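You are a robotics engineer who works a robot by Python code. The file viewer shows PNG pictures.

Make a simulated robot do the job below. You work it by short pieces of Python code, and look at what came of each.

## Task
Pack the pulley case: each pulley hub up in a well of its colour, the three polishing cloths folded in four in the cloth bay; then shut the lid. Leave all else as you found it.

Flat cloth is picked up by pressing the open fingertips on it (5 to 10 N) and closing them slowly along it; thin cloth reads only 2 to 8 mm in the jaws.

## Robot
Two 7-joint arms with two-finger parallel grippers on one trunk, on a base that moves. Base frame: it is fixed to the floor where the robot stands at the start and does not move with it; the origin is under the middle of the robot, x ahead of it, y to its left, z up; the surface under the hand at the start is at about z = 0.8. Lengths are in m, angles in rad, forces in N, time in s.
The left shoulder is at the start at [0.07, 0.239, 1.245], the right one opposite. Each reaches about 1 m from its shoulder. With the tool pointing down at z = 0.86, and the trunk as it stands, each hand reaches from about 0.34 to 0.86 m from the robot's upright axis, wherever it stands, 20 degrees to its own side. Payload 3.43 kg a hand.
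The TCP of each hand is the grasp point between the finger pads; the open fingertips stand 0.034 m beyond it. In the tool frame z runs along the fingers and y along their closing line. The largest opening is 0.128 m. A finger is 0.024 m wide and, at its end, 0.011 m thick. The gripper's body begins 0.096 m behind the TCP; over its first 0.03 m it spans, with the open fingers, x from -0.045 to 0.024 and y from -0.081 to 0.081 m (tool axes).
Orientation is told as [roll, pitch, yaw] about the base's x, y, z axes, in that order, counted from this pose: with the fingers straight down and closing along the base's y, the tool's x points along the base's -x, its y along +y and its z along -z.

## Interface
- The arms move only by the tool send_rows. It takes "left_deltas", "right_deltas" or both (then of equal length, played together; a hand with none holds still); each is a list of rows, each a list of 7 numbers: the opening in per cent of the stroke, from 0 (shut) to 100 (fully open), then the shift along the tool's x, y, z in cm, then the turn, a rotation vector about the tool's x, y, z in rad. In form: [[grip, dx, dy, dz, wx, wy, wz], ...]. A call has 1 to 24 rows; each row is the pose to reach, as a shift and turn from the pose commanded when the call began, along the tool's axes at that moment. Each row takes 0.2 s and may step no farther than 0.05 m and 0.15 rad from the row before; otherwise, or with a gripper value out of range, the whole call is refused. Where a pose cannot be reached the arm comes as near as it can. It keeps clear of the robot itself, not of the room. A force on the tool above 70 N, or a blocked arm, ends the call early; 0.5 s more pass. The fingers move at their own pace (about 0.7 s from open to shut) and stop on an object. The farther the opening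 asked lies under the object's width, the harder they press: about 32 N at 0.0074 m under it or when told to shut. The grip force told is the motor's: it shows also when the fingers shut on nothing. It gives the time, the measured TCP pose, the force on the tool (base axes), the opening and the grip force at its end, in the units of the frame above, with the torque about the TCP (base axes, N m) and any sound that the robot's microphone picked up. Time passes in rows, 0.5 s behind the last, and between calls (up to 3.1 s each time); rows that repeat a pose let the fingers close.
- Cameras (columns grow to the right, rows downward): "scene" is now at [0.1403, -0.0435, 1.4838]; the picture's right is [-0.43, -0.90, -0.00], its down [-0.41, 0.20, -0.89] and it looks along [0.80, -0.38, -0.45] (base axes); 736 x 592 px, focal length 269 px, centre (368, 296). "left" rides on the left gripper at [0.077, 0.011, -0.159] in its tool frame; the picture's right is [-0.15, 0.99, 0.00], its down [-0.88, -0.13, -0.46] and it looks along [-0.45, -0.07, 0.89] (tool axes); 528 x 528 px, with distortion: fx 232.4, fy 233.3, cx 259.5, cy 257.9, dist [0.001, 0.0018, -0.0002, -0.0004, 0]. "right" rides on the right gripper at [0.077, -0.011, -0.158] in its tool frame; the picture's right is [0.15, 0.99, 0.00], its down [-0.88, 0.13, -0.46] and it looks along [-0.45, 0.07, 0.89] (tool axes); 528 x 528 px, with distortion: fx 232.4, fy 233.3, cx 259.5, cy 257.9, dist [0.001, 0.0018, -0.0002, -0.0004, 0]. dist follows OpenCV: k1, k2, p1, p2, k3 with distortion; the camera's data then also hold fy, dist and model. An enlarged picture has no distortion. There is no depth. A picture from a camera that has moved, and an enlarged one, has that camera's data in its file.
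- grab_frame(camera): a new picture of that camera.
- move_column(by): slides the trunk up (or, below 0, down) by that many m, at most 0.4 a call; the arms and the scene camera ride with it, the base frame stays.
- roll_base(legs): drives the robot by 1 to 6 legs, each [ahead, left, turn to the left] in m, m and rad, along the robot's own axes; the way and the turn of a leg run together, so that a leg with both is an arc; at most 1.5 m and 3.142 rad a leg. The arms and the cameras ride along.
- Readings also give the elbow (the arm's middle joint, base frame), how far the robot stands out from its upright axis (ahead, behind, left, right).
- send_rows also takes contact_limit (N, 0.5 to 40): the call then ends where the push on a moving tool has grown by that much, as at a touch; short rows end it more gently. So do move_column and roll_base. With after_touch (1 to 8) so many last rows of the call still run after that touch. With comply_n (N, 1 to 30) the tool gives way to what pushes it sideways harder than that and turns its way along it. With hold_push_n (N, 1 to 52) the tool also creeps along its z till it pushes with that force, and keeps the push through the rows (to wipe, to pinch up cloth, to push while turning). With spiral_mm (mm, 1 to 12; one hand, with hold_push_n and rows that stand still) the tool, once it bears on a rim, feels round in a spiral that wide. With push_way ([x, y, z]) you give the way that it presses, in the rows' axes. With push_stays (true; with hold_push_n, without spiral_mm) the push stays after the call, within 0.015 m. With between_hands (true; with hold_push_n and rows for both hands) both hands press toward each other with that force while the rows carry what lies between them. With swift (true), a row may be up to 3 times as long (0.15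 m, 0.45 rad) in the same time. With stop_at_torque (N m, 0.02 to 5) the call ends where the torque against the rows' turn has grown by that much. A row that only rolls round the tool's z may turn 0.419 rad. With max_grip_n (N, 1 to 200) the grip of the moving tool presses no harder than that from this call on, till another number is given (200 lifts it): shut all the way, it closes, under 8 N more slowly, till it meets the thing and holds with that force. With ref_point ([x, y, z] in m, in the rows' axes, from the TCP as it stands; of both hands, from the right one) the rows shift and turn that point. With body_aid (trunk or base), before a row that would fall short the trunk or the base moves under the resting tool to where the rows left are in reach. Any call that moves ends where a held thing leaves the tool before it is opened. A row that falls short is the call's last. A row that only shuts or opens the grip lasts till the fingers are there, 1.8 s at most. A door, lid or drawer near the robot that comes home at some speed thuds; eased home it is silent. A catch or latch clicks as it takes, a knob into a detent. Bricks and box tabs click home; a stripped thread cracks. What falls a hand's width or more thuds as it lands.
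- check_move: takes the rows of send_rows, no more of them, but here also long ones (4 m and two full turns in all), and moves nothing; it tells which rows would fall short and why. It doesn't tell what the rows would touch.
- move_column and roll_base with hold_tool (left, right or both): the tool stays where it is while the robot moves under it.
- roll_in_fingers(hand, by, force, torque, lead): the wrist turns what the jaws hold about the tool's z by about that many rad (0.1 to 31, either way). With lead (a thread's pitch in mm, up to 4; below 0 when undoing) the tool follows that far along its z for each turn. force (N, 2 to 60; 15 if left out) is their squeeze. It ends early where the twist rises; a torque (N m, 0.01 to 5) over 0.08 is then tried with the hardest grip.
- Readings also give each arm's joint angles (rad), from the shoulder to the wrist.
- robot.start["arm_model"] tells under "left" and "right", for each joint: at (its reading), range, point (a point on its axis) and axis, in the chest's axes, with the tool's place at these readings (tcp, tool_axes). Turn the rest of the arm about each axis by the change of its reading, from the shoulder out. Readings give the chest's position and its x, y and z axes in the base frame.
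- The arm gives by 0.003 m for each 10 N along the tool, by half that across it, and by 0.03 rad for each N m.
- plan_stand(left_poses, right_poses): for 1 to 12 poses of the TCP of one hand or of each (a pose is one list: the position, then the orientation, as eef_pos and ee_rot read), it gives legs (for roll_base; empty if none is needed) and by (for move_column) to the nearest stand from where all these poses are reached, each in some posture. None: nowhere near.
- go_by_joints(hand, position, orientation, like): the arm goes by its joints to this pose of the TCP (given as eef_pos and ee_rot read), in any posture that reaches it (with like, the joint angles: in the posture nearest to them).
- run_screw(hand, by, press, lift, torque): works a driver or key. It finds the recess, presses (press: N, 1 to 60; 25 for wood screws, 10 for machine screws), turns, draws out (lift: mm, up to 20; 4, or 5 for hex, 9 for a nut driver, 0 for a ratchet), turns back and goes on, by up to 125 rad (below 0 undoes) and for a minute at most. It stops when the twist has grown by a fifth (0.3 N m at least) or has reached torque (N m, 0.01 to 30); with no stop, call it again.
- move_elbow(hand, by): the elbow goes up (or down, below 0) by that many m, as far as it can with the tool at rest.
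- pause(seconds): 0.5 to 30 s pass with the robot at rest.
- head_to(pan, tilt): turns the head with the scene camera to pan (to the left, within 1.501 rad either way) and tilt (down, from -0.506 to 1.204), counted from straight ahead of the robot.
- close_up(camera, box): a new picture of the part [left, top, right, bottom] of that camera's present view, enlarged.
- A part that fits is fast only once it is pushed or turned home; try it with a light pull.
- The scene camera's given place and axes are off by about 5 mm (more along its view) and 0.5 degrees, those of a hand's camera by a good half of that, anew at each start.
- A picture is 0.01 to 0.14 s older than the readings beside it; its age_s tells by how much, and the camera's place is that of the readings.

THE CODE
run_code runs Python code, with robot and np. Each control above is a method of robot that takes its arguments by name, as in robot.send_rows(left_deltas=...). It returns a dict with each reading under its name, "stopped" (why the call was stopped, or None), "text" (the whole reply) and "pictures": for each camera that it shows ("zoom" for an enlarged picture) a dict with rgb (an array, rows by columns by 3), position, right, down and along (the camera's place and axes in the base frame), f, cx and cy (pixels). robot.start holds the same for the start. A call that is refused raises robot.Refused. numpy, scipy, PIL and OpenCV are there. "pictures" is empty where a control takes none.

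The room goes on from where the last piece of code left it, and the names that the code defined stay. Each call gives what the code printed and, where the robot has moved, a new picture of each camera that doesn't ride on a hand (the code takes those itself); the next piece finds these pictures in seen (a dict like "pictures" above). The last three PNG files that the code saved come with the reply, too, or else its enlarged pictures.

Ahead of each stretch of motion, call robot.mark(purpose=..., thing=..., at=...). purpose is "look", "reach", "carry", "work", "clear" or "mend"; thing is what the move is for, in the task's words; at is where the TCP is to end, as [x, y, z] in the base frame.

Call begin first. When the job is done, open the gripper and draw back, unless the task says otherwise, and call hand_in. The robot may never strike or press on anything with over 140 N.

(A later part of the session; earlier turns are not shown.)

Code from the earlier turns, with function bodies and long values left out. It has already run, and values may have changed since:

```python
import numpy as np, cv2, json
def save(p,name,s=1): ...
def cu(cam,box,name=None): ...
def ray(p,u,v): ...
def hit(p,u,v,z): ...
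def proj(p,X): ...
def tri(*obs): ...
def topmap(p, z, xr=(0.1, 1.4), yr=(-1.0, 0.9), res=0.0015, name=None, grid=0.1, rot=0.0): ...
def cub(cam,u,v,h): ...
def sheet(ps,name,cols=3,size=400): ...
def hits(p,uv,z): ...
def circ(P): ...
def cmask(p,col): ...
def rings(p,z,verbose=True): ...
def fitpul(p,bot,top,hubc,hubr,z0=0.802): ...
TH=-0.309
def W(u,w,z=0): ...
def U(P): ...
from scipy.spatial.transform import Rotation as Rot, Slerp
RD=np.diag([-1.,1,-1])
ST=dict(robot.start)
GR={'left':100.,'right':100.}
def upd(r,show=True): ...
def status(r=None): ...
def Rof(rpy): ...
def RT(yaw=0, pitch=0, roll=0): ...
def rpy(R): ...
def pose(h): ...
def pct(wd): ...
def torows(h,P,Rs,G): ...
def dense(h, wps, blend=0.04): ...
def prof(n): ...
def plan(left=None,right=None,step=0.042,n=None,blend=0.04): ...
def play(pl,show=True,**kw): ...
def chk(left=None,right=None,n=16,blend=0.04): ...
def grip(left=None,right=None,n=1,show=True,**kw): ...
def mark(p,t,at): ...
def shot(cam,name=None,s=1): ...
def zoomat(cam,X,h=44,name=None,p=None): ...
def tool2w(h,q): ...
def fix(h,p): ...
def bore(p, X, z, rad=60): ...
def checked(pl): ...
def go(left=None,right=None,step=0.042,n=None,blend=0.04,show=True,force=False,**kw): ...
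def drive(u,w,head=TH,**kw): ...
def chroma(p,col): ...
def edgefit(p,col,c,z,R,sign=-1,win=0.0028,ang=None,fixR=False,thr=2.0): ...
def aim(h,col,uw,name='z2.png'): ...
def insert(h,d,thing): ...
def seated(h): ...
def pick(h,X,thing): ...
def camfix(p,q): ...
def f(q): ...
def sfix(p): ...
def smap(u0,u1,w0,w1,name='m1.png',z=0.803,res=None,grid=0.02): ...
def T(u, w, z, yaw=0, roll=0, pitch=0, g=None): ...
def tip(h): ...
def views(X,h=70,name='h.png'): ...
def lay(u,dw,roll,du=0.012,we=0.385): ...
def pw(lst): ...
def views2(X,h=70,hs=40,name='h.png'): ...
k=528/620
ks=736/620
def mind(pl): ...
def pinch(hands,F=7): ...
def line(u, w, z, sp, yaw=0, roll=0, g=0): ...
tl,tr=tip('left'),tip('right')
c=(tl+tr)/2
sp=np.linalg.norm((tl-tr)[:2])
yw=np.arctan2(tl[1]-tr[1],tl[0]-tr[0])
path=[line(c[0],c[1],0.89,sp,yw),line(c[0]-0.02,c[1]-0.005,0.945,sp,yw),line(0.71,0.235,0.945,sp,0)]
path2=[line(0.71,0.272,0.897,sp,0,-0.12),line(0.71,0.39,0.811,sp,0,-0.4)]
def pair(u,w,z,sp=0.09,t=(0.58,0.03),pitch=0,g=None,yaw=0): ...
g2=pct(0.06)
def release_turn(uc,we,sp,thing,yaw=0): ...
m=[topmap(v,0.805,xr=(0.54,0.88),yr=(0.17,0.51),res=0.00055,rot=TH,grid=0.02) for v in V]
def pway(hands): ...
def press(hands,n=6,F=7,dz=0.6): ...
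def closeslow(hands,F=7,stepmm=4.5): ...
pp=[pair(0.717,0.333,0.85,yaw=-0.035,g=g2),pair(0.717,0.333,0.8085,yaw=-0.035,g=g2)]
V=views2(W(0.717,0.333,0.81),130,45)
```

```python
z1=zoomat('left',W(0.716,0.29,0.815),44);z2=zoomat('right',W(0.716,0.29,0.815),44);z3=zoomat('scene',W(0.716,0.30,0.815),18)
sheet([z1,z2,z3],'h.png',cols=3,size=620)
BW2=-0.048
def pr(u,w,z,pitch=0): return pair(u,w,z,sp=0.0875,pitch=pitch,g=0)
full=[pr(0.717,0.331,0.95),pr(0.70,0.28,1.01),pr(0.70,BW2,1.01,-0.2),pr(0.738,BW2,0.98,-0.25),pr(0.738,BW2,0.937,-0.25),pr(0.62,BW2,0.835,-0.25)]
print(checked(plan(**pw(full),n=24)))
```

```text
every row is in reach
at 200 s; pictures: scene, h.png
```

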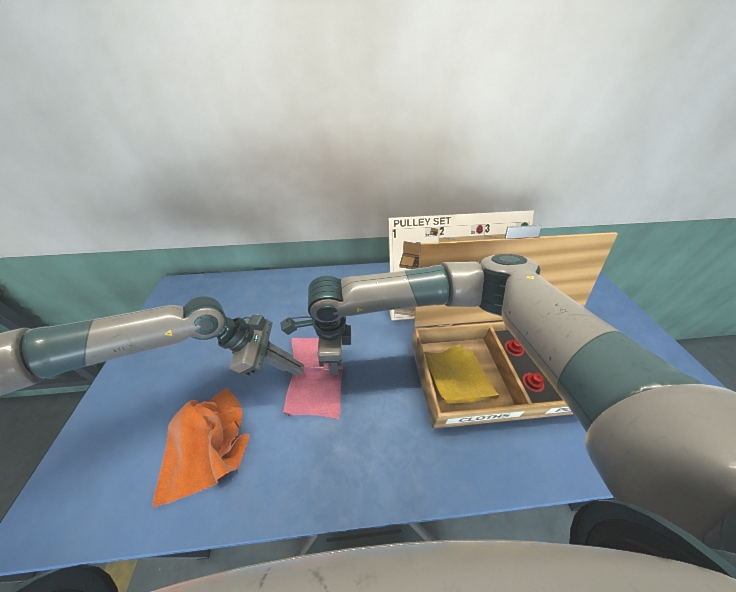

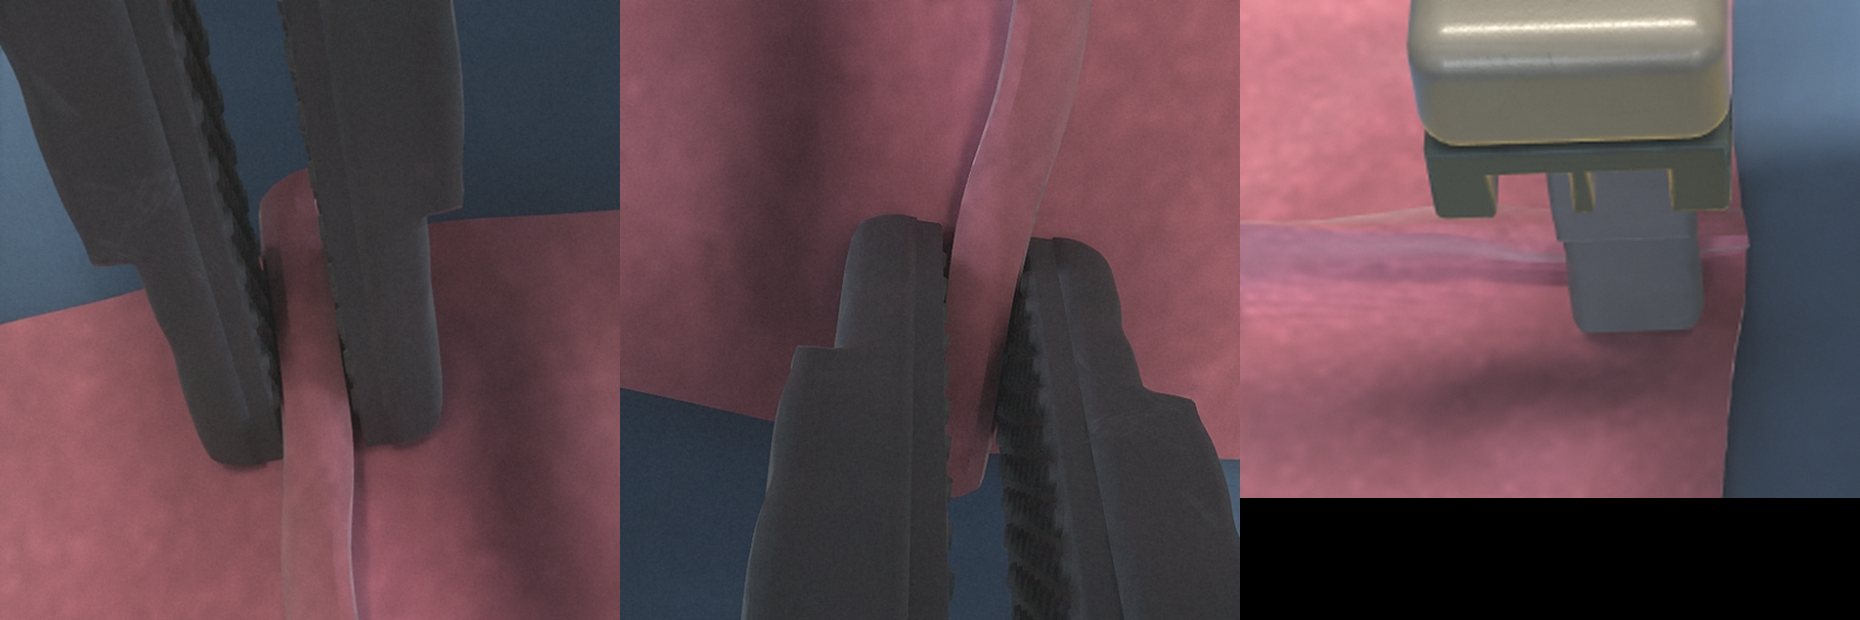

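```python
mark('carry','pink polishing cloth',pr(0.62,BW2,0.835,-0.25)[0][0])
go(**pw([pair(0.717,0.3314,0.945,sp=0.0875,yaw=-0.035,g=0)]),step=0.02)
V=views2(W(0.717,0.333,0.885),80,40)
```

```text
l uwz [0.7186 0.3939 0.9762] rpy [0.004 0.578 1.531] F [-1.4 -2.6  1.3] w 0.003 gf 31.8
r uwz [0.7153 0.2868 0.9762] rpy [-0.002  0.031 -1.613] F [0.9 2.5 0.4] w 0.0038 gf 31.7
at 203 s; pictures: scene, h.png
```

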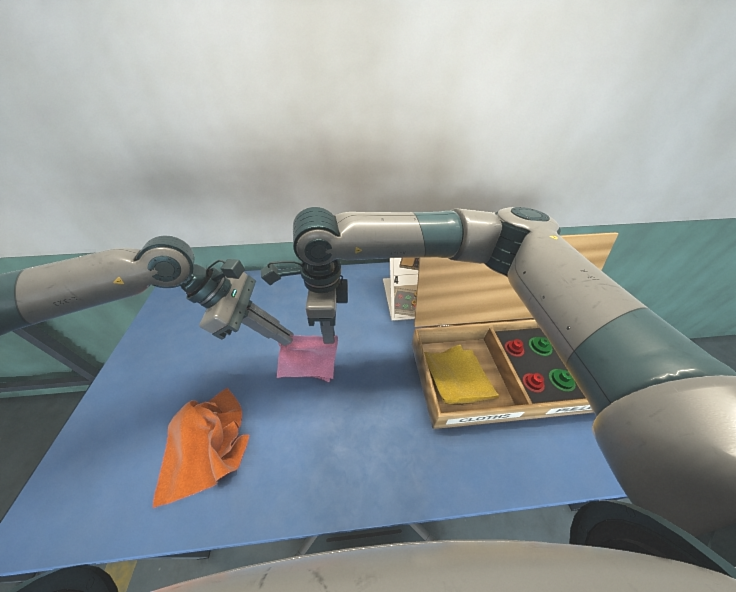

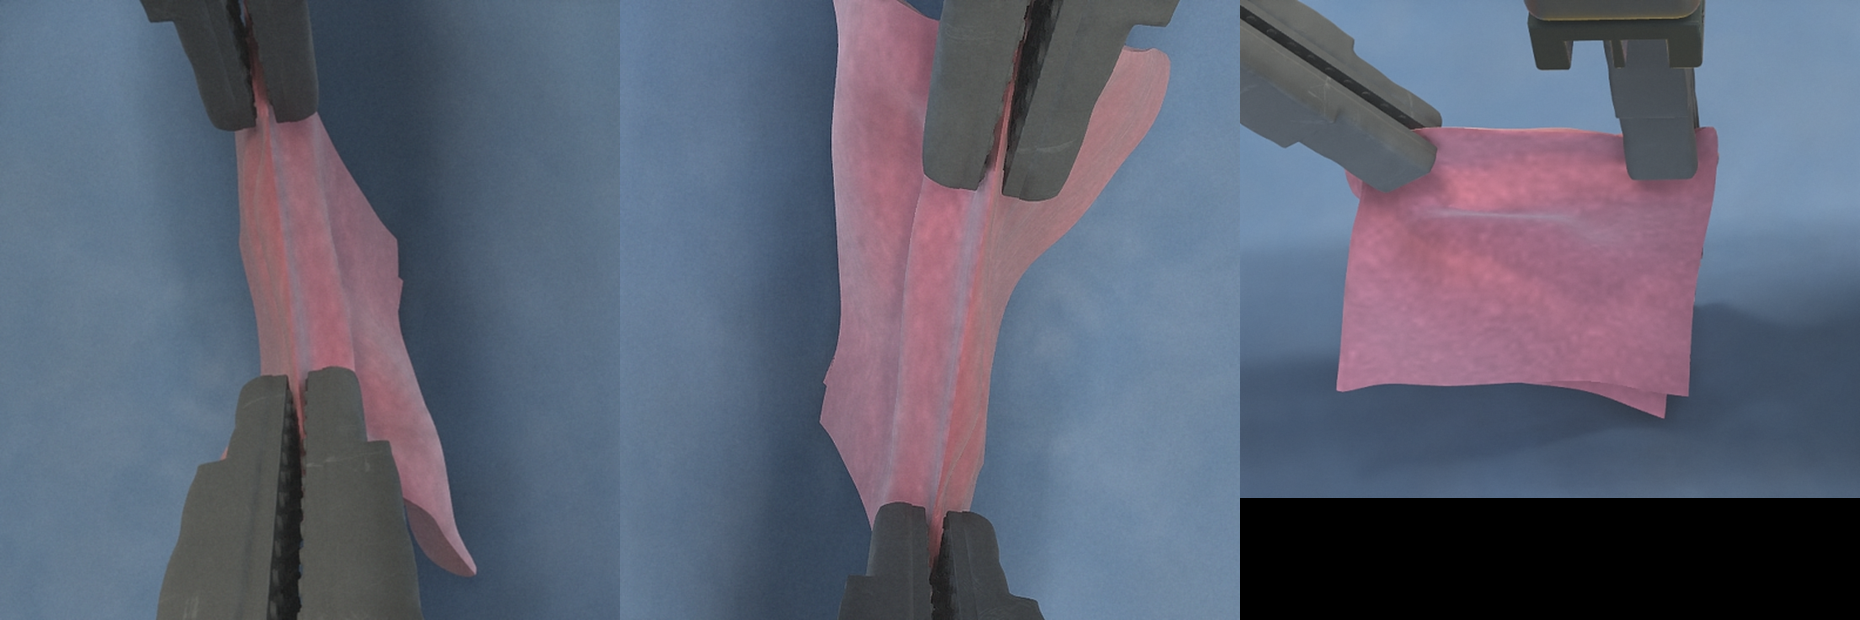

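```python
X,e_=tri((V[0],474*k,573*k),(V[2],98*ks,389*ks));print(U(X),e_)
X,e_=tri((V[0],397*k,240*k),(V[1],201*k,422*k),(V[2],448*ks,395*ks));print(U(X),e_)
def pr(u,w,z,pitch=0,yaw=0,g=0,sp=0.085): return pair(u,w,z,sp=sp,pitch=pitch,g=g,yaw=yaw)
for pt in(-0.55,-0.45,-0.35):
    full=[pr(0.71,0.30,1.01),pr(0.71,BW2,1.01,pt*0.7),pr(0.745,BW2,0.98,pt),pr(0.745,BW2,0.94,pt),pr(0.68,BW2,0.895,pt*0.8),pr(0.62,BW2,0.835,-0.25)]
    print(pt,checked(plan(**pw(full),n=24))[:400])
```

```text
[0.6772 0.4179 0.8578] [0.0003, 0.0003]
[0.68   0.2902 0.824 ] [0.0007, 0.0004, 0.0003]
-0.55 right hand would fall short: row 21 (row 21: joint 4 at its end (1 is at the shoulder); short by 0.022 m and 0.035 rad; another posture of the arm reaches the last pose; with body_aid the robot looks for a place from which the rows are in reach)
-0.45 every row is in reach
-0.35 every row is in reach
at 203 s; pictures: scene
```

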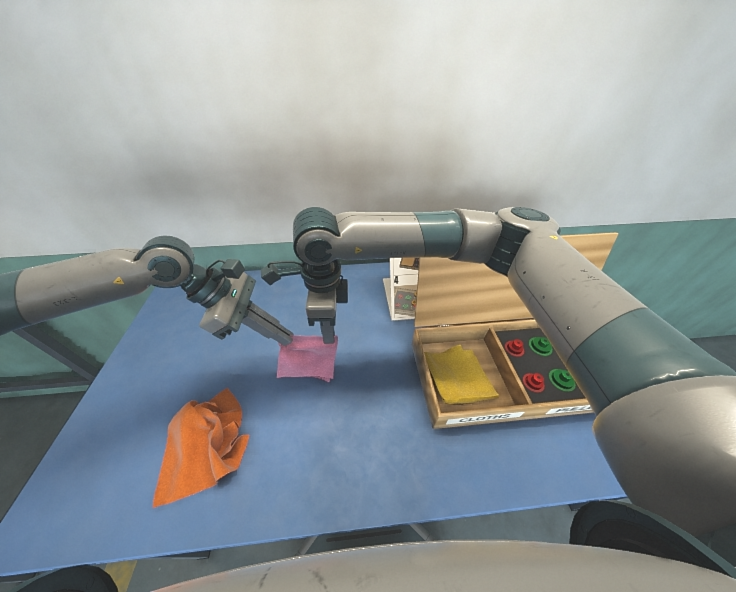

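```python
go(**pw([pr(0.712,0.30,1.015,-0.05),pr(0.715,BW2,1.015,-0.35),pr(0.748,BW2,0.985,-0.45),pr(0.748,BW2,0.955,-0.45)]),step=0.03,blend=0.04)
print(tip('left'),tip('right'),U(ST['right_elbow']))
V=views2(W(0.73,BW2,0.87),110,50)
```

```text
l uwz [0.737  0.0135 0.9865] rpy [-0.52   0.51   1.297] F [-0.3 -1.4  1.5] w 0.003 gf 31.7
r uwz [ 0.7352 -0.0922  0.9856] rpy [ 0.449  0.024 -1.553] F [0.1 0.2 0.5] w 0.0038 gf 32.1
[ 0.7494 -0.005   0.9607] [ 0.7499 -0.0912  0.955 ] [ 0.4643 -0.3924  1.198 ]
at 212 s; pictures: scene, h.png
```

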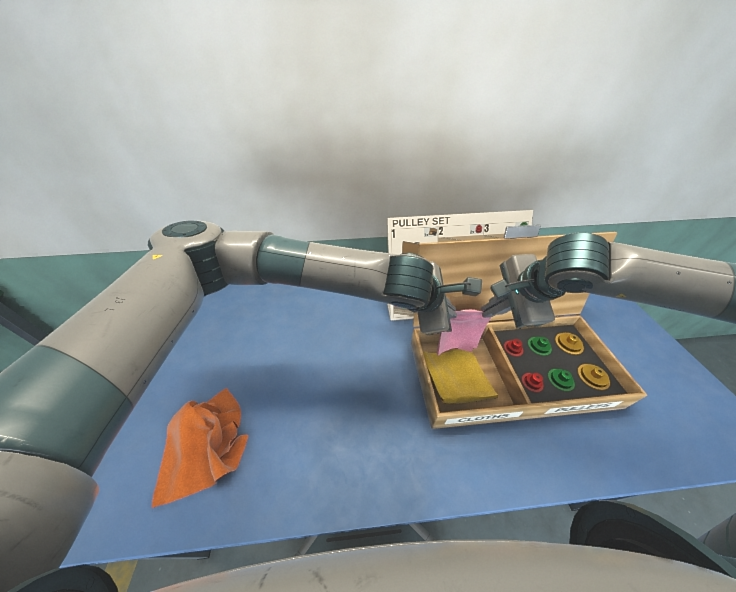

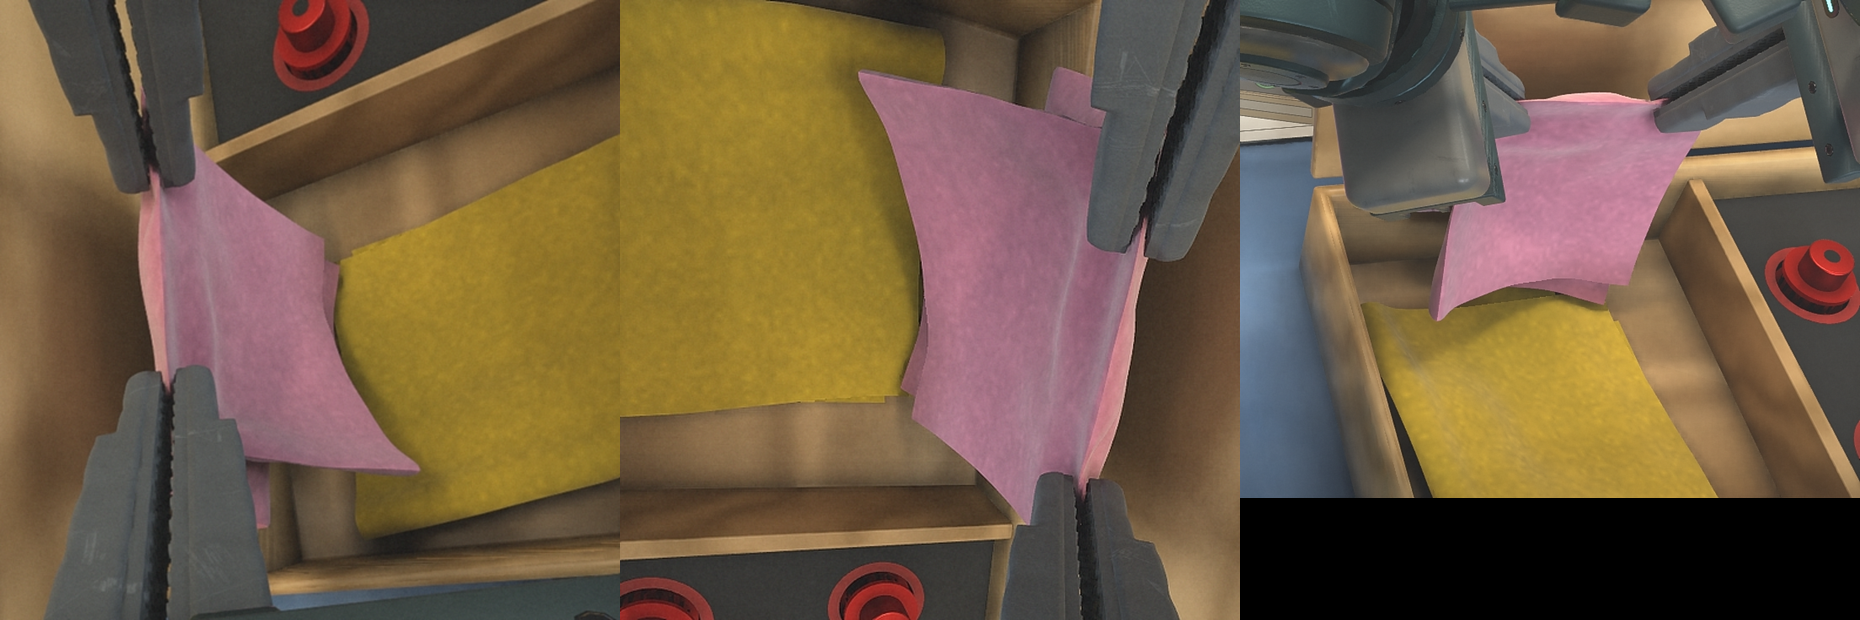

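```python
X,e_=tri((V[0],419*k,469*k),(V[1],240*k,72*k),(V[2],198*ks,320*ks));print(U(X),e_)
X,e_=tri((V[0],324*k,240*k),(V[1],293*k,418*k),(V[2],391*ks,284*ks));print(U(X),e_)
X,e_=tri((V[0],339*k,264*k),(V[1],282*k,388*k),(V[2],365*ks,304*ks));print(U(X),e_)
X,e_=tri((V[0],268*k,527*k),(V[1],435*k,69*k));print(U(X),e_)
```

```text
[0.6961 0.0243 0.8663] [0.001, 0.0015, 0.0006]
[ 0.7282 -0.0954  0.8318] [0.0011, 0.0015, 0.0015]
[ 0.7265 -0.0857  0.8167] [0.0009, 0.0016, 0.0008]
[0.7602 0.0392 0.8743] [0.0005, 0.0005]
at 212 s; pictures: none, as the robot has not moved
```

```python
def sweep(A,B,ur,wr,zs,res=0.0007,win=17):
    def hp(p,z):
        g=topmap(p,z,xr=ur,yr=wr,res=res,rot=TH,grid=0).astype(np.float32).mean(2)
        g=np.log(g+5);return cv2.GaussianBlur(g,(0,0),1.2)-cv2.GaussianBlur(g,(0,0),5)
    S=[]
    for z in zs:
        a,b=hp(A,z),hp(B,z);f=lambda x:cv2.GaussianBlur(x,(0,0),win/2)
        S.append(f(a*b)/np.sqrt(f(a*a)*f(b*b)+1e-12))
    S=np.array(S);return zs[S.argmax(0)],S.max(0)
ZS=sfix(zoomat('scene',W(0.665,-0.02,0.815),48));ZR=fix('right',zoomat('right',W(0.665,-0.02,0.815),70))
ur=(0.58,0.76);wr_=(-0.11,0.07)
Hh,C=sweep(ZS,ZR,ur,wr_,np.arange(0.80,0.85,0.001),win=22)
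import matplotlib
```

```text
Traceback (most recent call last):
  File "code64", line 14, in <module>
    import matplotlib
ModuleNotFoundError: No module named 'matplotlib'
at 212 s; pictures: 390_zoom.png, 392_zoom.png
```

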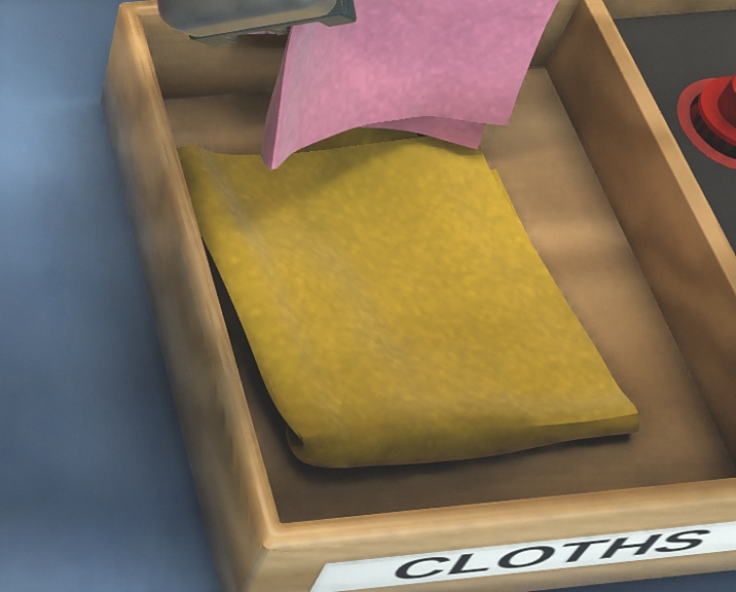

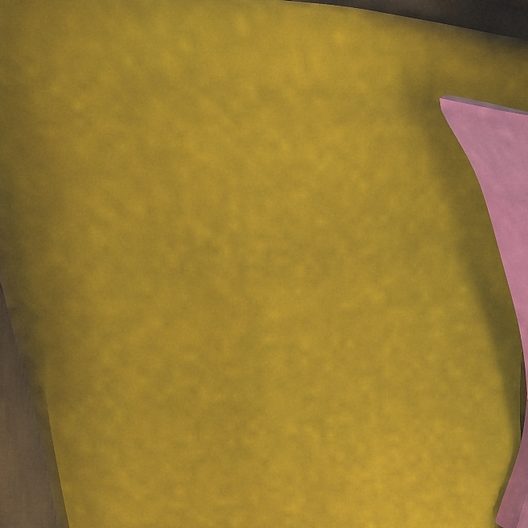

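```python
def showH(Hh,C,ur,wr_,res=0.0007,lo=0.805,hi=0.84):
    im=cv2.applyColorMap(np.uint8(np.clip((Hh-lo)/(hi-lo),0,1)*255),cv2.COLORMAP_JET)[...,::-1].copy();im[C<0.45]=0
    return im
sheet([showH(Hh,C,ur,wr_),topmap(ZS,0.815,xr=ur,yr=wr_,res=0.0003,rot=TH,grid=0.02),topmap(ZR,0.815,xr=ur,yr=wr_,res=0.0003,rot=TH,grid=0.02)],'m1.png',cols=3,size=600)
print(np.where(C>0.45,(Hh-0.8)*1000,0)[14::20,14::20].round().astype(int))
```

```text
[[ 0  0  0  0  0  0  0  0  0  0  0  0  0]
 [ 0  0  0  0  0  0  5  7  5  0  0  0  0]
 [ 0  0  0  0  0  0  0  0  0  0  0  0  0]
 [ 0  0  0  0  0  0  8  8  8  0  0 18  0]
 [ 0  0  0  0  0 10  8  7  8  0 21 21  0]
 [ 0  0 27  0  0  0  8  7  8  0 23  0  0]
 [ 0 26 25 24  0  0  9  8  8  0 26 26  0]
 [ 0 22 22 21  0  0  9  8  9  0 29 29  0]
 [ 0 18 18 17  0  0  0  0 10  0 35 34  0]
 [ 0 15 15 16  0  0  0  0  0  0 40 40  0]
 [ 0 16 16  0  2  5  8 39  0 38 44 44  0]
 [ 0  0  0  0  2  5  9  0  0  0  0 48  0]
 [ 0  0  0  0  0  7  9  0  0  0  0  0  0]]
at 212 s; pictures: m1.png
```

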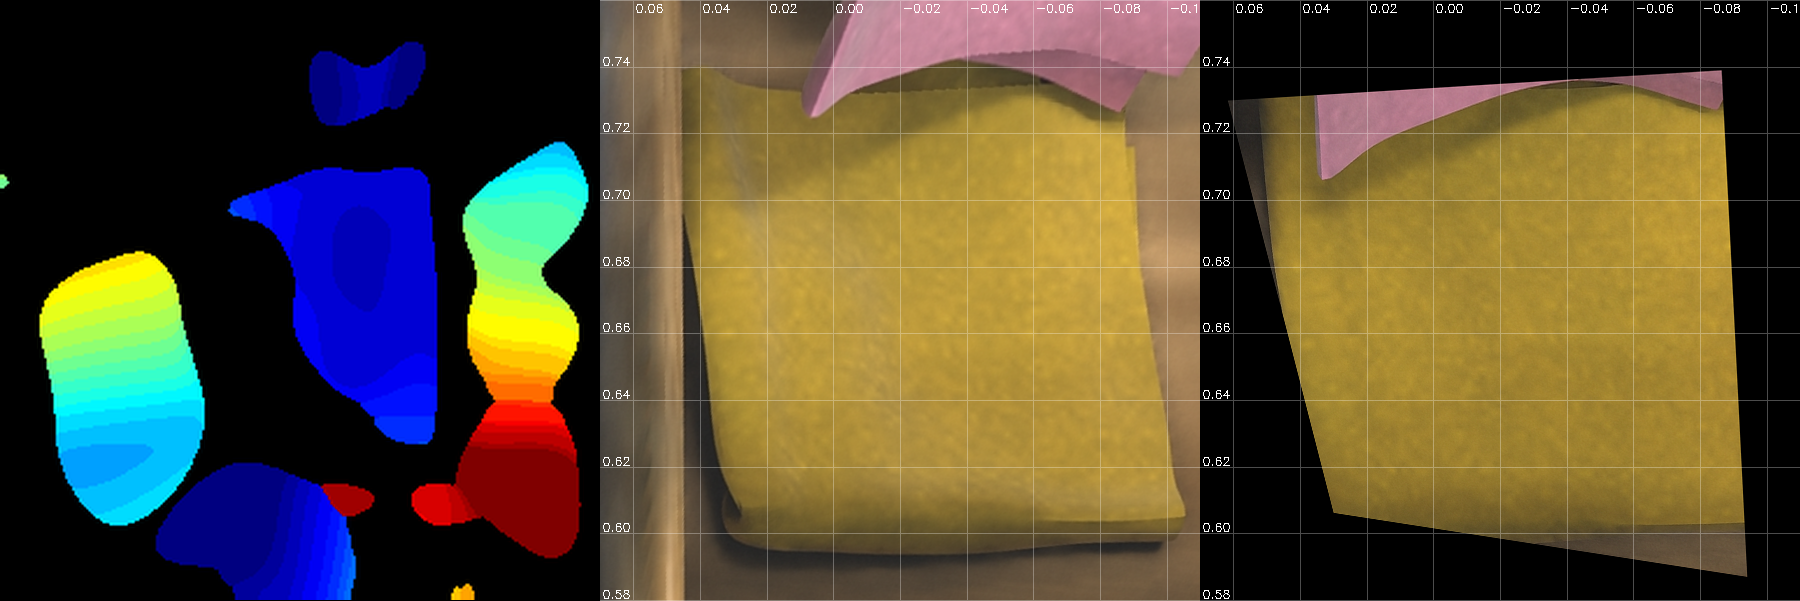

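```python
def sweep2(A,B,ur,wr,zs,mfun,res=0.0006,sig=9,shifts=(0,)):
    def prep(p,s1,s2):
        m=cv2.erode(mfun(p),np.ones((7,7),np.uint8)).astype(np.float32)
        g=np.log(p['rgb'].astype(np.float32)[...,:2].mean(2)+5)
        nb=lambda s:cv2.GaussianBlur(g*m,(0,0),s)/(cv2.GaussianBlur(m,(0,0),s)+1e-6)
        h=(nb(s1)-nb(s2))*m
        sd=np.sqrt(cv2.GaussianBlur(h*h,(0,0),s2*2)/(cv2.GaussianBlur(m,(0,0),s2*2)+1e-6))+1e-3
        q=dict(p);q['rgb']=np.clip(h/sd,-2.5,2.5).astype(np.float32);return q
    def sc(p): return p['f']/np.linalg.norm(p['position']-W(np.mean(ur),np.mean(wr),0.81))
    A=prep(A,0.0006*sc(A),0.0022*sc(A));B=prep(B,0.0006*sc(B),0.0022*sc(B))
    S=[];f=lambda x:cv2.GaussianBlur(x,(0,0),sig)
    for z in zs:
        a=topmap(A,z,xr=ur,yr=wr,res=res,rot=TH,grid=0);best=None
        b0=topmap(B,z,xr=ur,yr=wr,res=res,rot=TH,grid=0)
        for s in shifts:
            b=np.roll(b0,s,1);c=f(a*b)/np.sqrt(f(a*a)*f(b*b)+0.02);best=c if best is None else np.maximum(best,c)
        S.append(best)
    S=np.array(S);return zs[S.argmax(0)],S.max(0)
def ymask(p):
    h=cv2.cvtColor(p['rgb'],cv2.COLOR_RGB2HSV).astype(int);return((h[...,0]>19)&(h[...,0]<32)&(h[...,1]>150)).astype(np.uint8)
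ZR=fix('right',zoomat('right',W(0.665,-0.01,0.815),95));ZL=fix('left',zoomat('left',W(0.665,-0.01,0.815),95))
o=[]
for B in(ZR,ZL):
    Hh,C=sweep2(ZS,B,ur,wr_,np.arange(0.80,0.85,0.0007),ymask,shifts=(-2,-1,0,1,2))
    o.append(showH(Hh,C,ur,wr_));print(np.where(C>0.45,(Hh-0.8)*1000,0)[17::17,17::17].round().astype(int))
sheet(o+[ZR,ZL],'m1.png',cols=2,size=500)
```

```text
[[ 0  0  0  0  0  0  0  0  0  0  0  0  0  0  0  0  0]
 [ 0  0  0  0  0  0  0  0  0  0  0  0  0  0  0  0  0]
 [ 0  0  0  0  0  0  0  0 11 11 15 13 12  8  7  7  0]
 [ 0  0  0  0  0 11 11  9  9 10 11 11 10  8  6  6  0]
 [ 0 23 23  0  0 11 10  8  8  8  8  8  8  7  6  5  0]
 [ 0 23 23  0  0 13 11  8  7  6  6  7  8  7  6  5  0]
 [ 0 26 24  0  0 15  0  0  6  6  6  6  7  7  6  5  0]
 [ 0  0 25  0  0  0  0  0  7  6  6  6  7  7  6  6  0]
 [ 0  0 25 23  0 17 15  0  7  6  6  6  7  8  7  6  5]
 [ 0  0 24 23  0 17 15  0  8  6  6  7  7  8  8  6  5]
 [ 0  0 23 22  0 17 15 13  0  7  7  7  8  8  8  8  6]
 [ 0  0 22 22  0 18 16  0 11  9  8  8  9 11 11  9  8]
 [ 0  0 20 21  0 18 18 16  0 11 11 11 11 11 11 10  9]
 [ 0  0  0  0  0  0  0  0  0  0  0  0 13 13 12 11 10]
 [ 0  0  0 22  0  0  0  0 19 18 17  0  0 15  0  0  0]
 [ 0  0  0  0  0  0  0  0  0  0  0  0  0  0  0  0  0]
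 [ 0  0  0  0  0  0  0  0  0  0  0  0  0  0  0  0  0]]
[[ 0  0  0  0  0  0  0  0  0  0  0  0  0  0  0  0  0]
 [ 0  0  0  0  0  0  0  0  0  0  0  0  0  0  0  0  0]
 [ 0  0  0  0  0  0  0  0 14 17 17 17 15 12 11  0  0]
 [ 0  0  0  0  0  0 11 11 13 13 15 15 13 12 11  8  0]
 [ 0 25 24  0  0 13 11 11 10 11 11 12 11 11  9  8  0]
 [ 0 25 25  0  0 15 12 10 10  8 10 11 11 10  8  8  0]
 [ 0 27 25  0  0 17 14 11  8  8  8  9 10 10  8  8  0]
 [ 0 27 26 25 20 18 16  0  8  8  8  9 10 10  9  8  0]
 [ 0  0 25 25 21 18 17  0  9  8  8  9 10 11 10  9  0]
 [ 0  0 25 25 21 18 17 13 10  8  8  9 10 11 10  9  8]
 [ 0  0 25 24 22 19 17 14 11  9  9 10 11 11 11 10  9]
 [ 0  0 24 24 22 19 18 16 13 11 11 11 12 13 12 11 11]
 [ 0  0 22 22 21 19 18 18 15 13 13 13 13 13 13 11 11]
 [ 0  0 23 22 22 20 20 20 18 17 17 15 15 14 13 12 11]
 [ 0  0  0 23 22 21  0  0 21 20 20  0  0  0  0  0  0]
 [ 0  0  0  0  0  0  0  0  0  0  0  0  0  0  0  0  0]
 [ 0  0  0  0  0  0  0  0  0  0  0  0  0  0  0  0  0]]
at 212 s; pictures: m1.png
```

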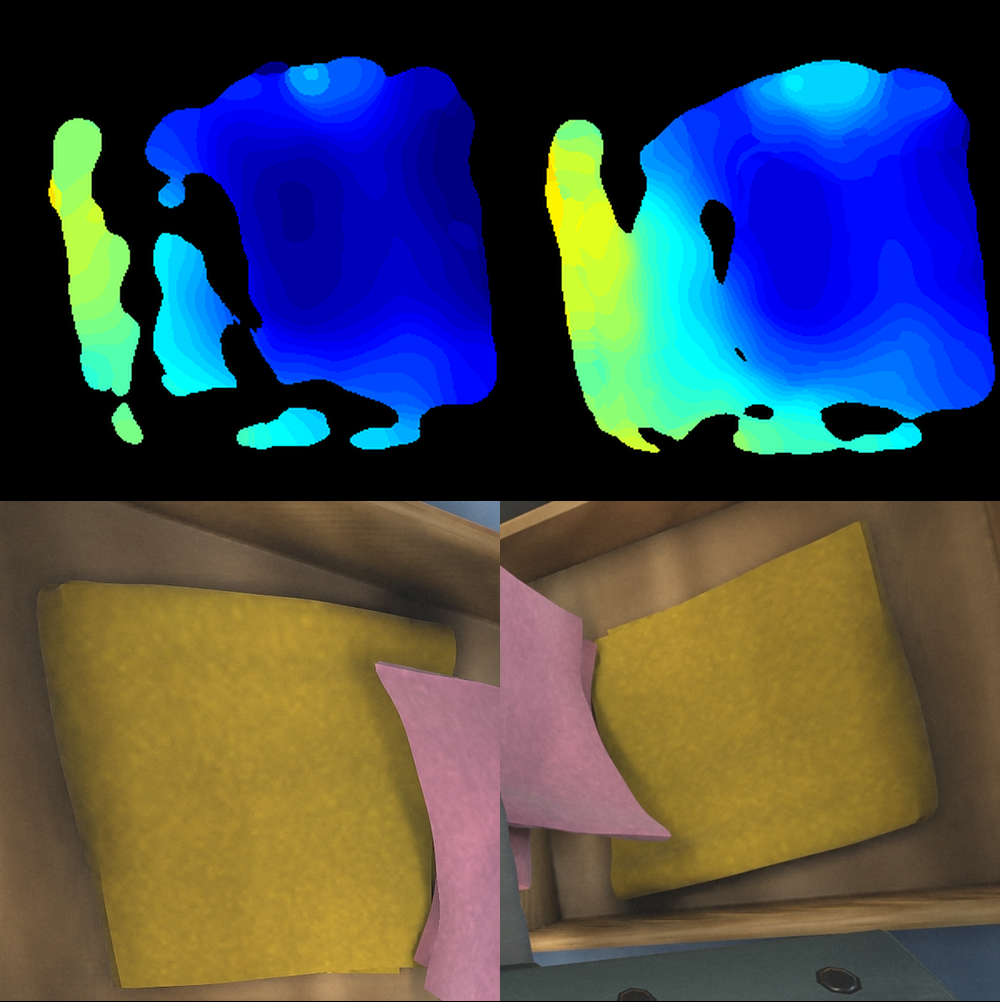

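```python
H=np.pi/2
def combpath(uc=0.675,pt=-0.3,we=-0.092,ze=0.83):
    return [pr(uc,0.10,0.915,pt,H),pr(uc,0.03,0.90,pt,H),pr(uc,-0.035,0.862,pt,H),pr(uc,we,ze,pt,H)]
pre=[pr(0.735,BW2,1.015,-0.35),pr(0.70,0.06,1.02,-0.2,0.6),pr(0.675,0.17,1.0,-0.2,H),pr(0.675,0.16,0.945,-0.25,H)]
print(checked(plan(**pw(pre+combpath()),n=24))[:600])
```

```text
left hand would fall short: row 19, 20, 21, 22, 23, 24 (row 19: joint 2, 6 at its end (1 is at the shoulder); short by 0.012 m and 0.0 rad; no clear posture reaches the last pose from here; it does with the base -0.141 m ahead and -0.141 to the left; with body_aid the robot looks for a place from which the rows are in reach)
at 212 s; pictures: scene
```

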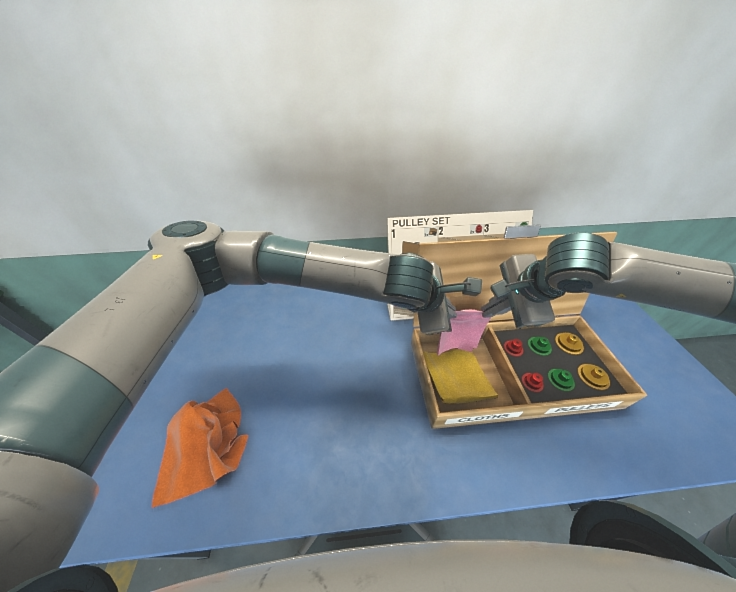

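```python
def shifted(path,db):
    d=W(db[0],db[1],0);return [[(w[0]-d,w[1],w[2]) for w in pr_] for pr_ in path]
for db in((-0.14,-0.14),(-0.12,-0.2),(-0.08,-0.25),(-0.14,0.0),(-0.18,-0.08)):
    p=[pr(0.735,BW2,1.015,-0.35)]+shifted([pr(0.68,0.0,1.02,-0.2,0.6),pr(0.675,0.17,1.0,-0.2,H),pr(0.675,0.16,0.945,-0.25,H)]+combpath(),db)
    print(db,checked(plan(**pw(p),n=24))[:200])
```

```text
(-0.14, -0.14) every row is in reach
(-0.12, -0.2) every row is in reach
(-0.08, -0.25) left hand would fall short: row 11, 12, 13, 14, 15, 16, 17 (row 11: joint 4 at its end (1 is at the shoulder); short by 0.01 m and 0.07 rad; another posture of the arm reaches the last pose; with body
(-0.14, 0.0) left hand would fall short: row 21, 22, 23, 24 (row 21: joint 2 at its end (1 is at the shoulder); short by 0.039 m and 0.0 rad; no clear posture reaches the last pose from here; it does with the base
(-0.18, -0.08) left hand would fall short: row 23, 24 (row 23: joint 2 at its end (1 is at the shoulder); short by 0.016 m and 0.0 rad; no clear posture reaches the last pose from here; it does with the base -0.071
at 212 s; pictures: scene
```

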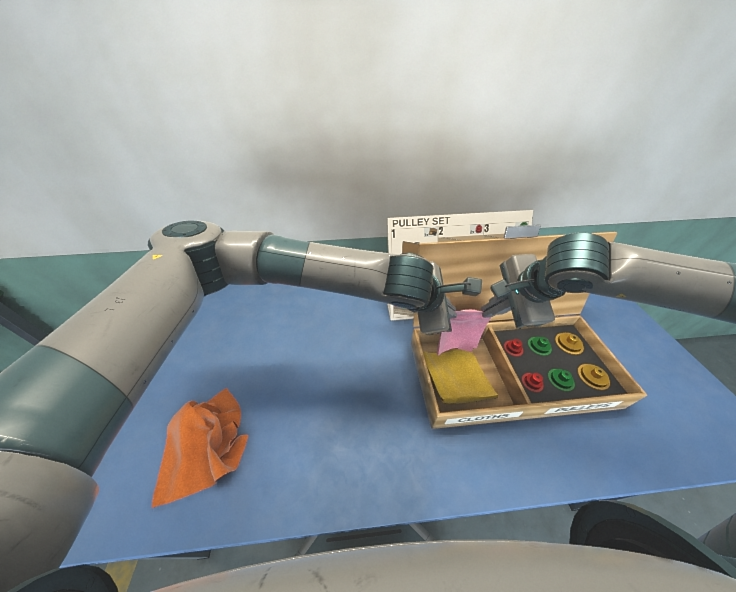

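```python
mark('mend','pink polishing cloth',pr(0.675,0.16,0.945,-0.25,H)[0][0])
p=[pr(0.74,BW2,1.03,-0.35),pr(0.72,0.12,1.035,-0.25,0.5),pr(0.78,0.32,1.02,-0.2,H)]
print(mind(plan(**pw(p),step=0.032)).min())
go(**pw(p),step=0.032,blend=0.035)
print(U(ST['right_elbow']))
drive(0.082,0.078)
mark('carry','pink polishing cloth',combpath()[-1][0][0])
print(checked(plan(**pw([pr(0.675,0.165,0.95,-0.25,H)]+combpath()),n=24))[:300])
go(**pw([pr(0.675,0.165,0.95,-0.25,H)]),step=0.025)
print(tip('left'),tip('right'))
V=views2(W(0.675,0.165,0.87),110,50)
```

```text
-0.001
l uwz [0.7178 0.3145 1.0535] rpy [-0.234  0.574  3.016] F [ 1.7 -0.2 -1.8] w 0.003 gf 31.9
r uwz [0.8238 0.313  1.0547] rpy [0.206 0.024 0.005] F [-0.9 -0.7  0.6] w 0.0034 gf 32.3
[ 0.7198 -0.0516  1.228 ]
l uwz [0.579  0.1556 1.0533] rpy [-0.234  0.572  3.014] F [ 1.7 -0.3 -1.8] w 0.003 gf 31.8
r uwz [0.6847 0.1538 1.0544] rpy [0.204 0.028 0.002] F [-0.9 -0.5 -0.2] w 0.0034 gf 32.2
base [0.0837 0.0836 0.    ] 0.0050000000000000044 chest [0.0891 0.082  1.2383]
every row is in reach
l uwz [0.6138 0.1576 0.9847] rpy [-0.293  0.564  2.979] F [ 0.5  0.2 -1.5] w 0.003 gf 32.4
r uwz [0.7181 0.1561 0.9833] rpy [0.251 0.026 0.009] F [0.  0.2 1. ] w 0.0034 gf 31.9
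[0.6326 0.1645 0.9572] [0.7171 0.1645 0.9504]
at 223 s; pictures: scene, h.png
```

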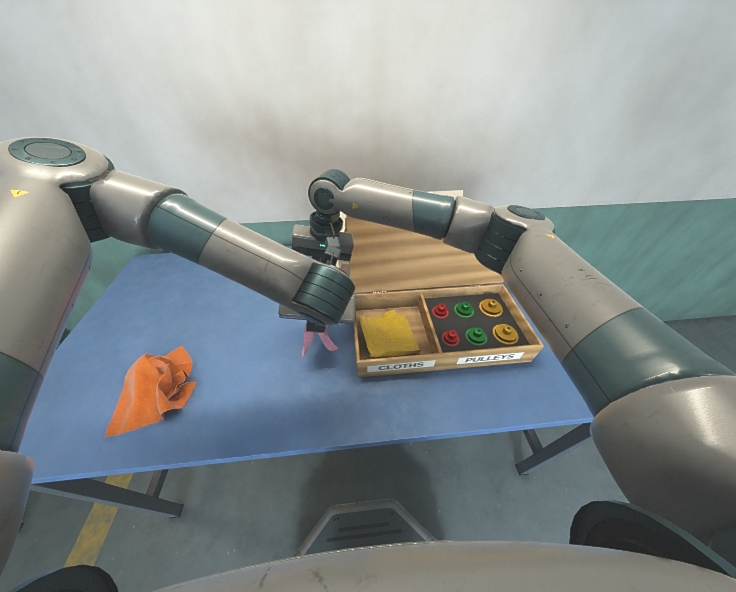

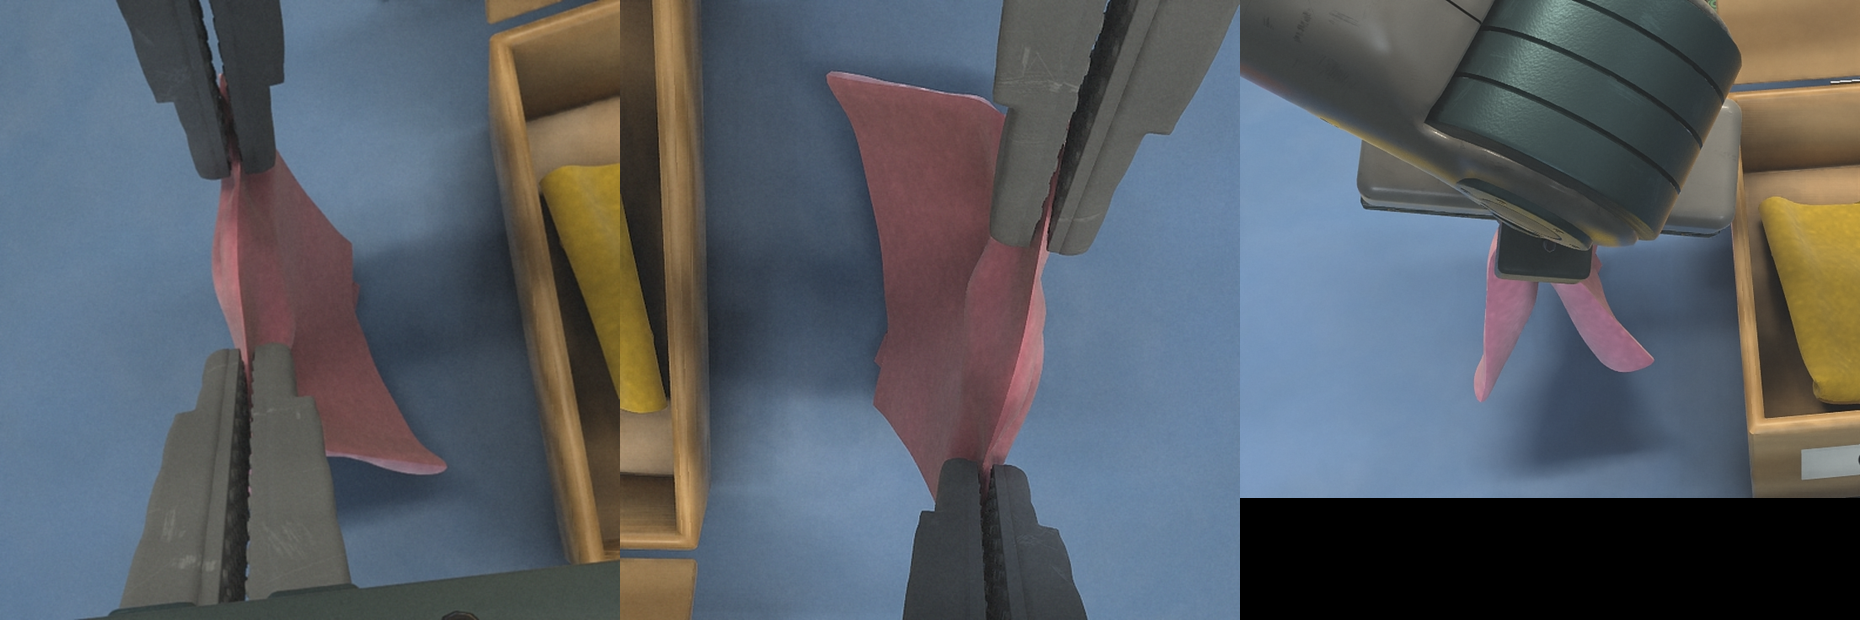

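```python
def combpath(uc=0.675,pt=-0.3,we=-0.085,ze=0.83):
    return [pr(uc,0.14,0.924,pt,H),pr(uc,0.07,0.905,pt,H),pr(uc,0.015,0.895,pt,H),pr(uc,-0.04,0.865,pt,H),pr(uc,we,ze,pt,H)]
go(**pw(combpath()),step=0.017,blend=0.025)
print(tip('left'),tip('right'))
V=views2(W(0.675,-0.03,0.83),130,50)
```

```text
l uwz [ 0.6141 -0.0926  0.862 ] rpy [-0.356  0.548  2.952] F [ 0.8  0.6 -1.5] w 0.003 gf 32.1
r uwz [ 0.7181 -0.0946  0.8625] rpy [0.304 0.033 0.007] F [-0.3 -0.6  0.3] w 0.0034 gf 31.9
[ 0.6326 -0.0841  0.8348] [ 0.7169 -0.0844  0.8301]
at 228 s; pictures: scene, h.png
```

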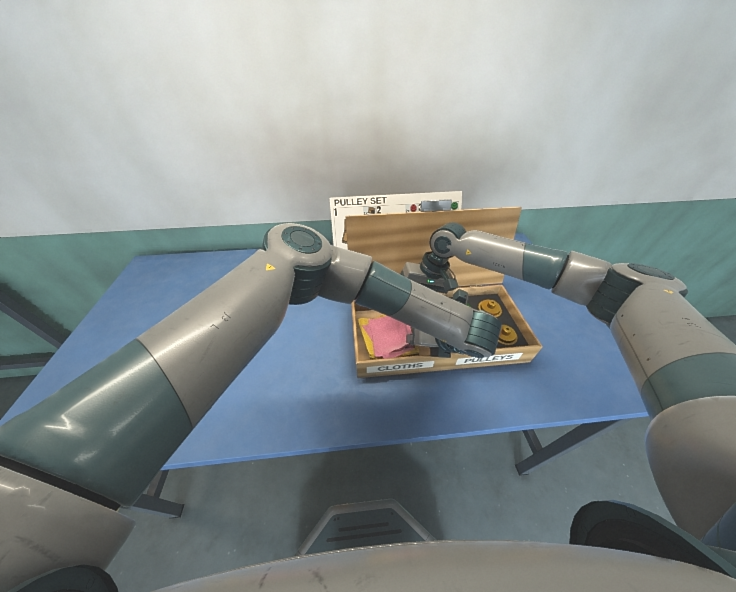

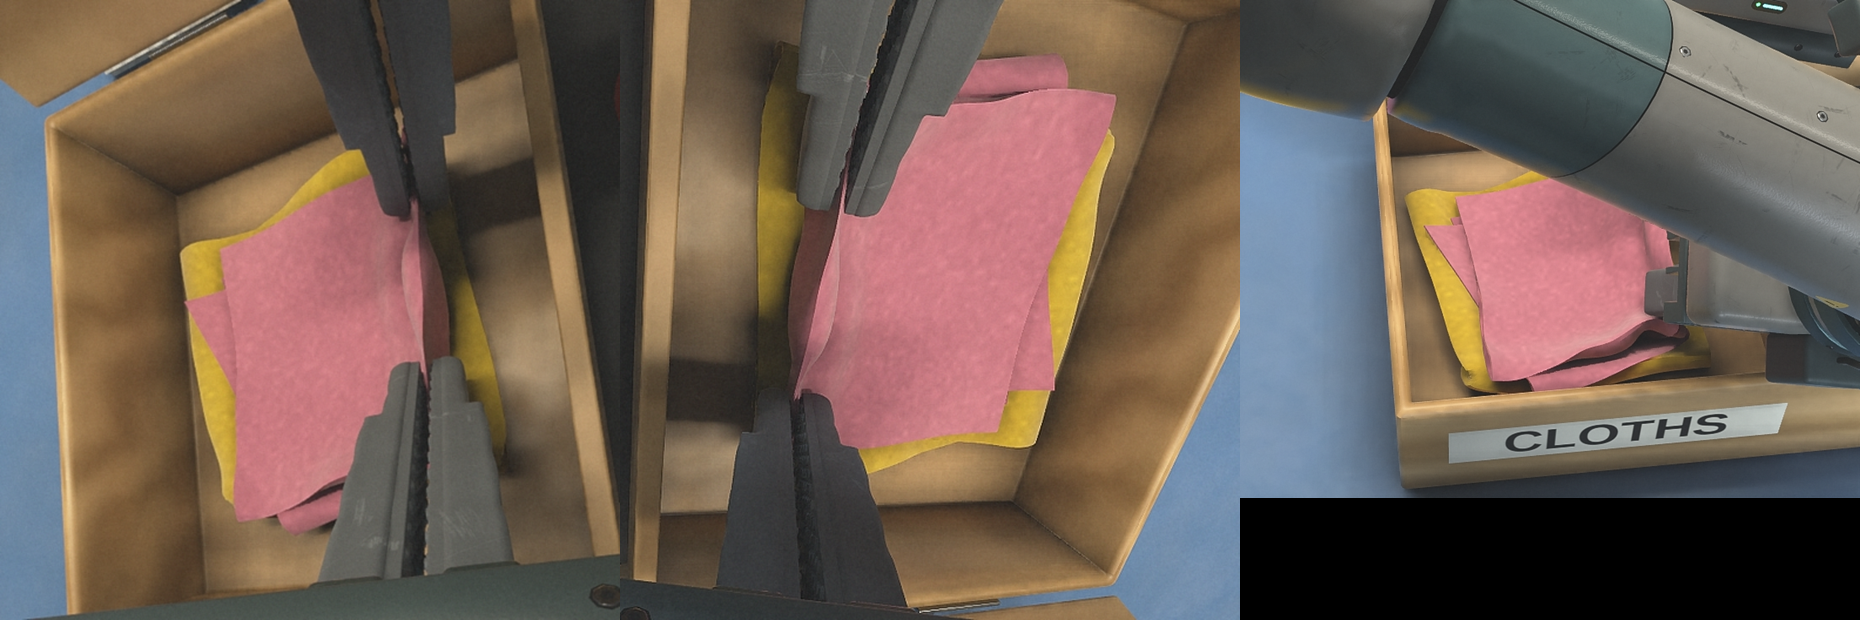

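```python
def unhand(uc,we,ze,thing,pt=-0.3):
    mark('clear',thing,pr(uc,we+0.02,0.93,-0.1,H,sp=0.11)[0][0])
    grip(left=12,right=12,show=False)
    go(**pw([pr(uc,we-0.003,ze+0.015,pt,H,g=18),pr(uc,we-0.014,ze+0.05,pt*0.8,H,g=22),pr(uc-0.008,we+0.0,0.94,-0.1,H,g=25,sp=0.11)]),step=0.018,blend=0.02)
unhand(0.675,-0.085,0.83,'pink polishing cloth')
V=views2(W(0.67,-0.04,0.83),110,50)
m=[topmap(v,0.822,xr=(0.55,0.78),yr=(-0.15,0.08),res=0.00037,rot=TH,grid=0.02) for v in V];sheet(m,'m1.png',cols=3,size=620)
```

```text
l uwz [ 0.5936 -0.0893  0.9752] rpy [-0.127  0.578  3.074] F [ 0.9  0.4 -1.5] w 0.0319 gf 0.2
r uwz [ 0.7222 -0.0885  0.9741] rpy [0.1   0.028 0.005] F [-0.2 -0.4 -0.3] w 0.0315 gf 0.1
at 231 s; pictures: scene, h.png, m1.png
```

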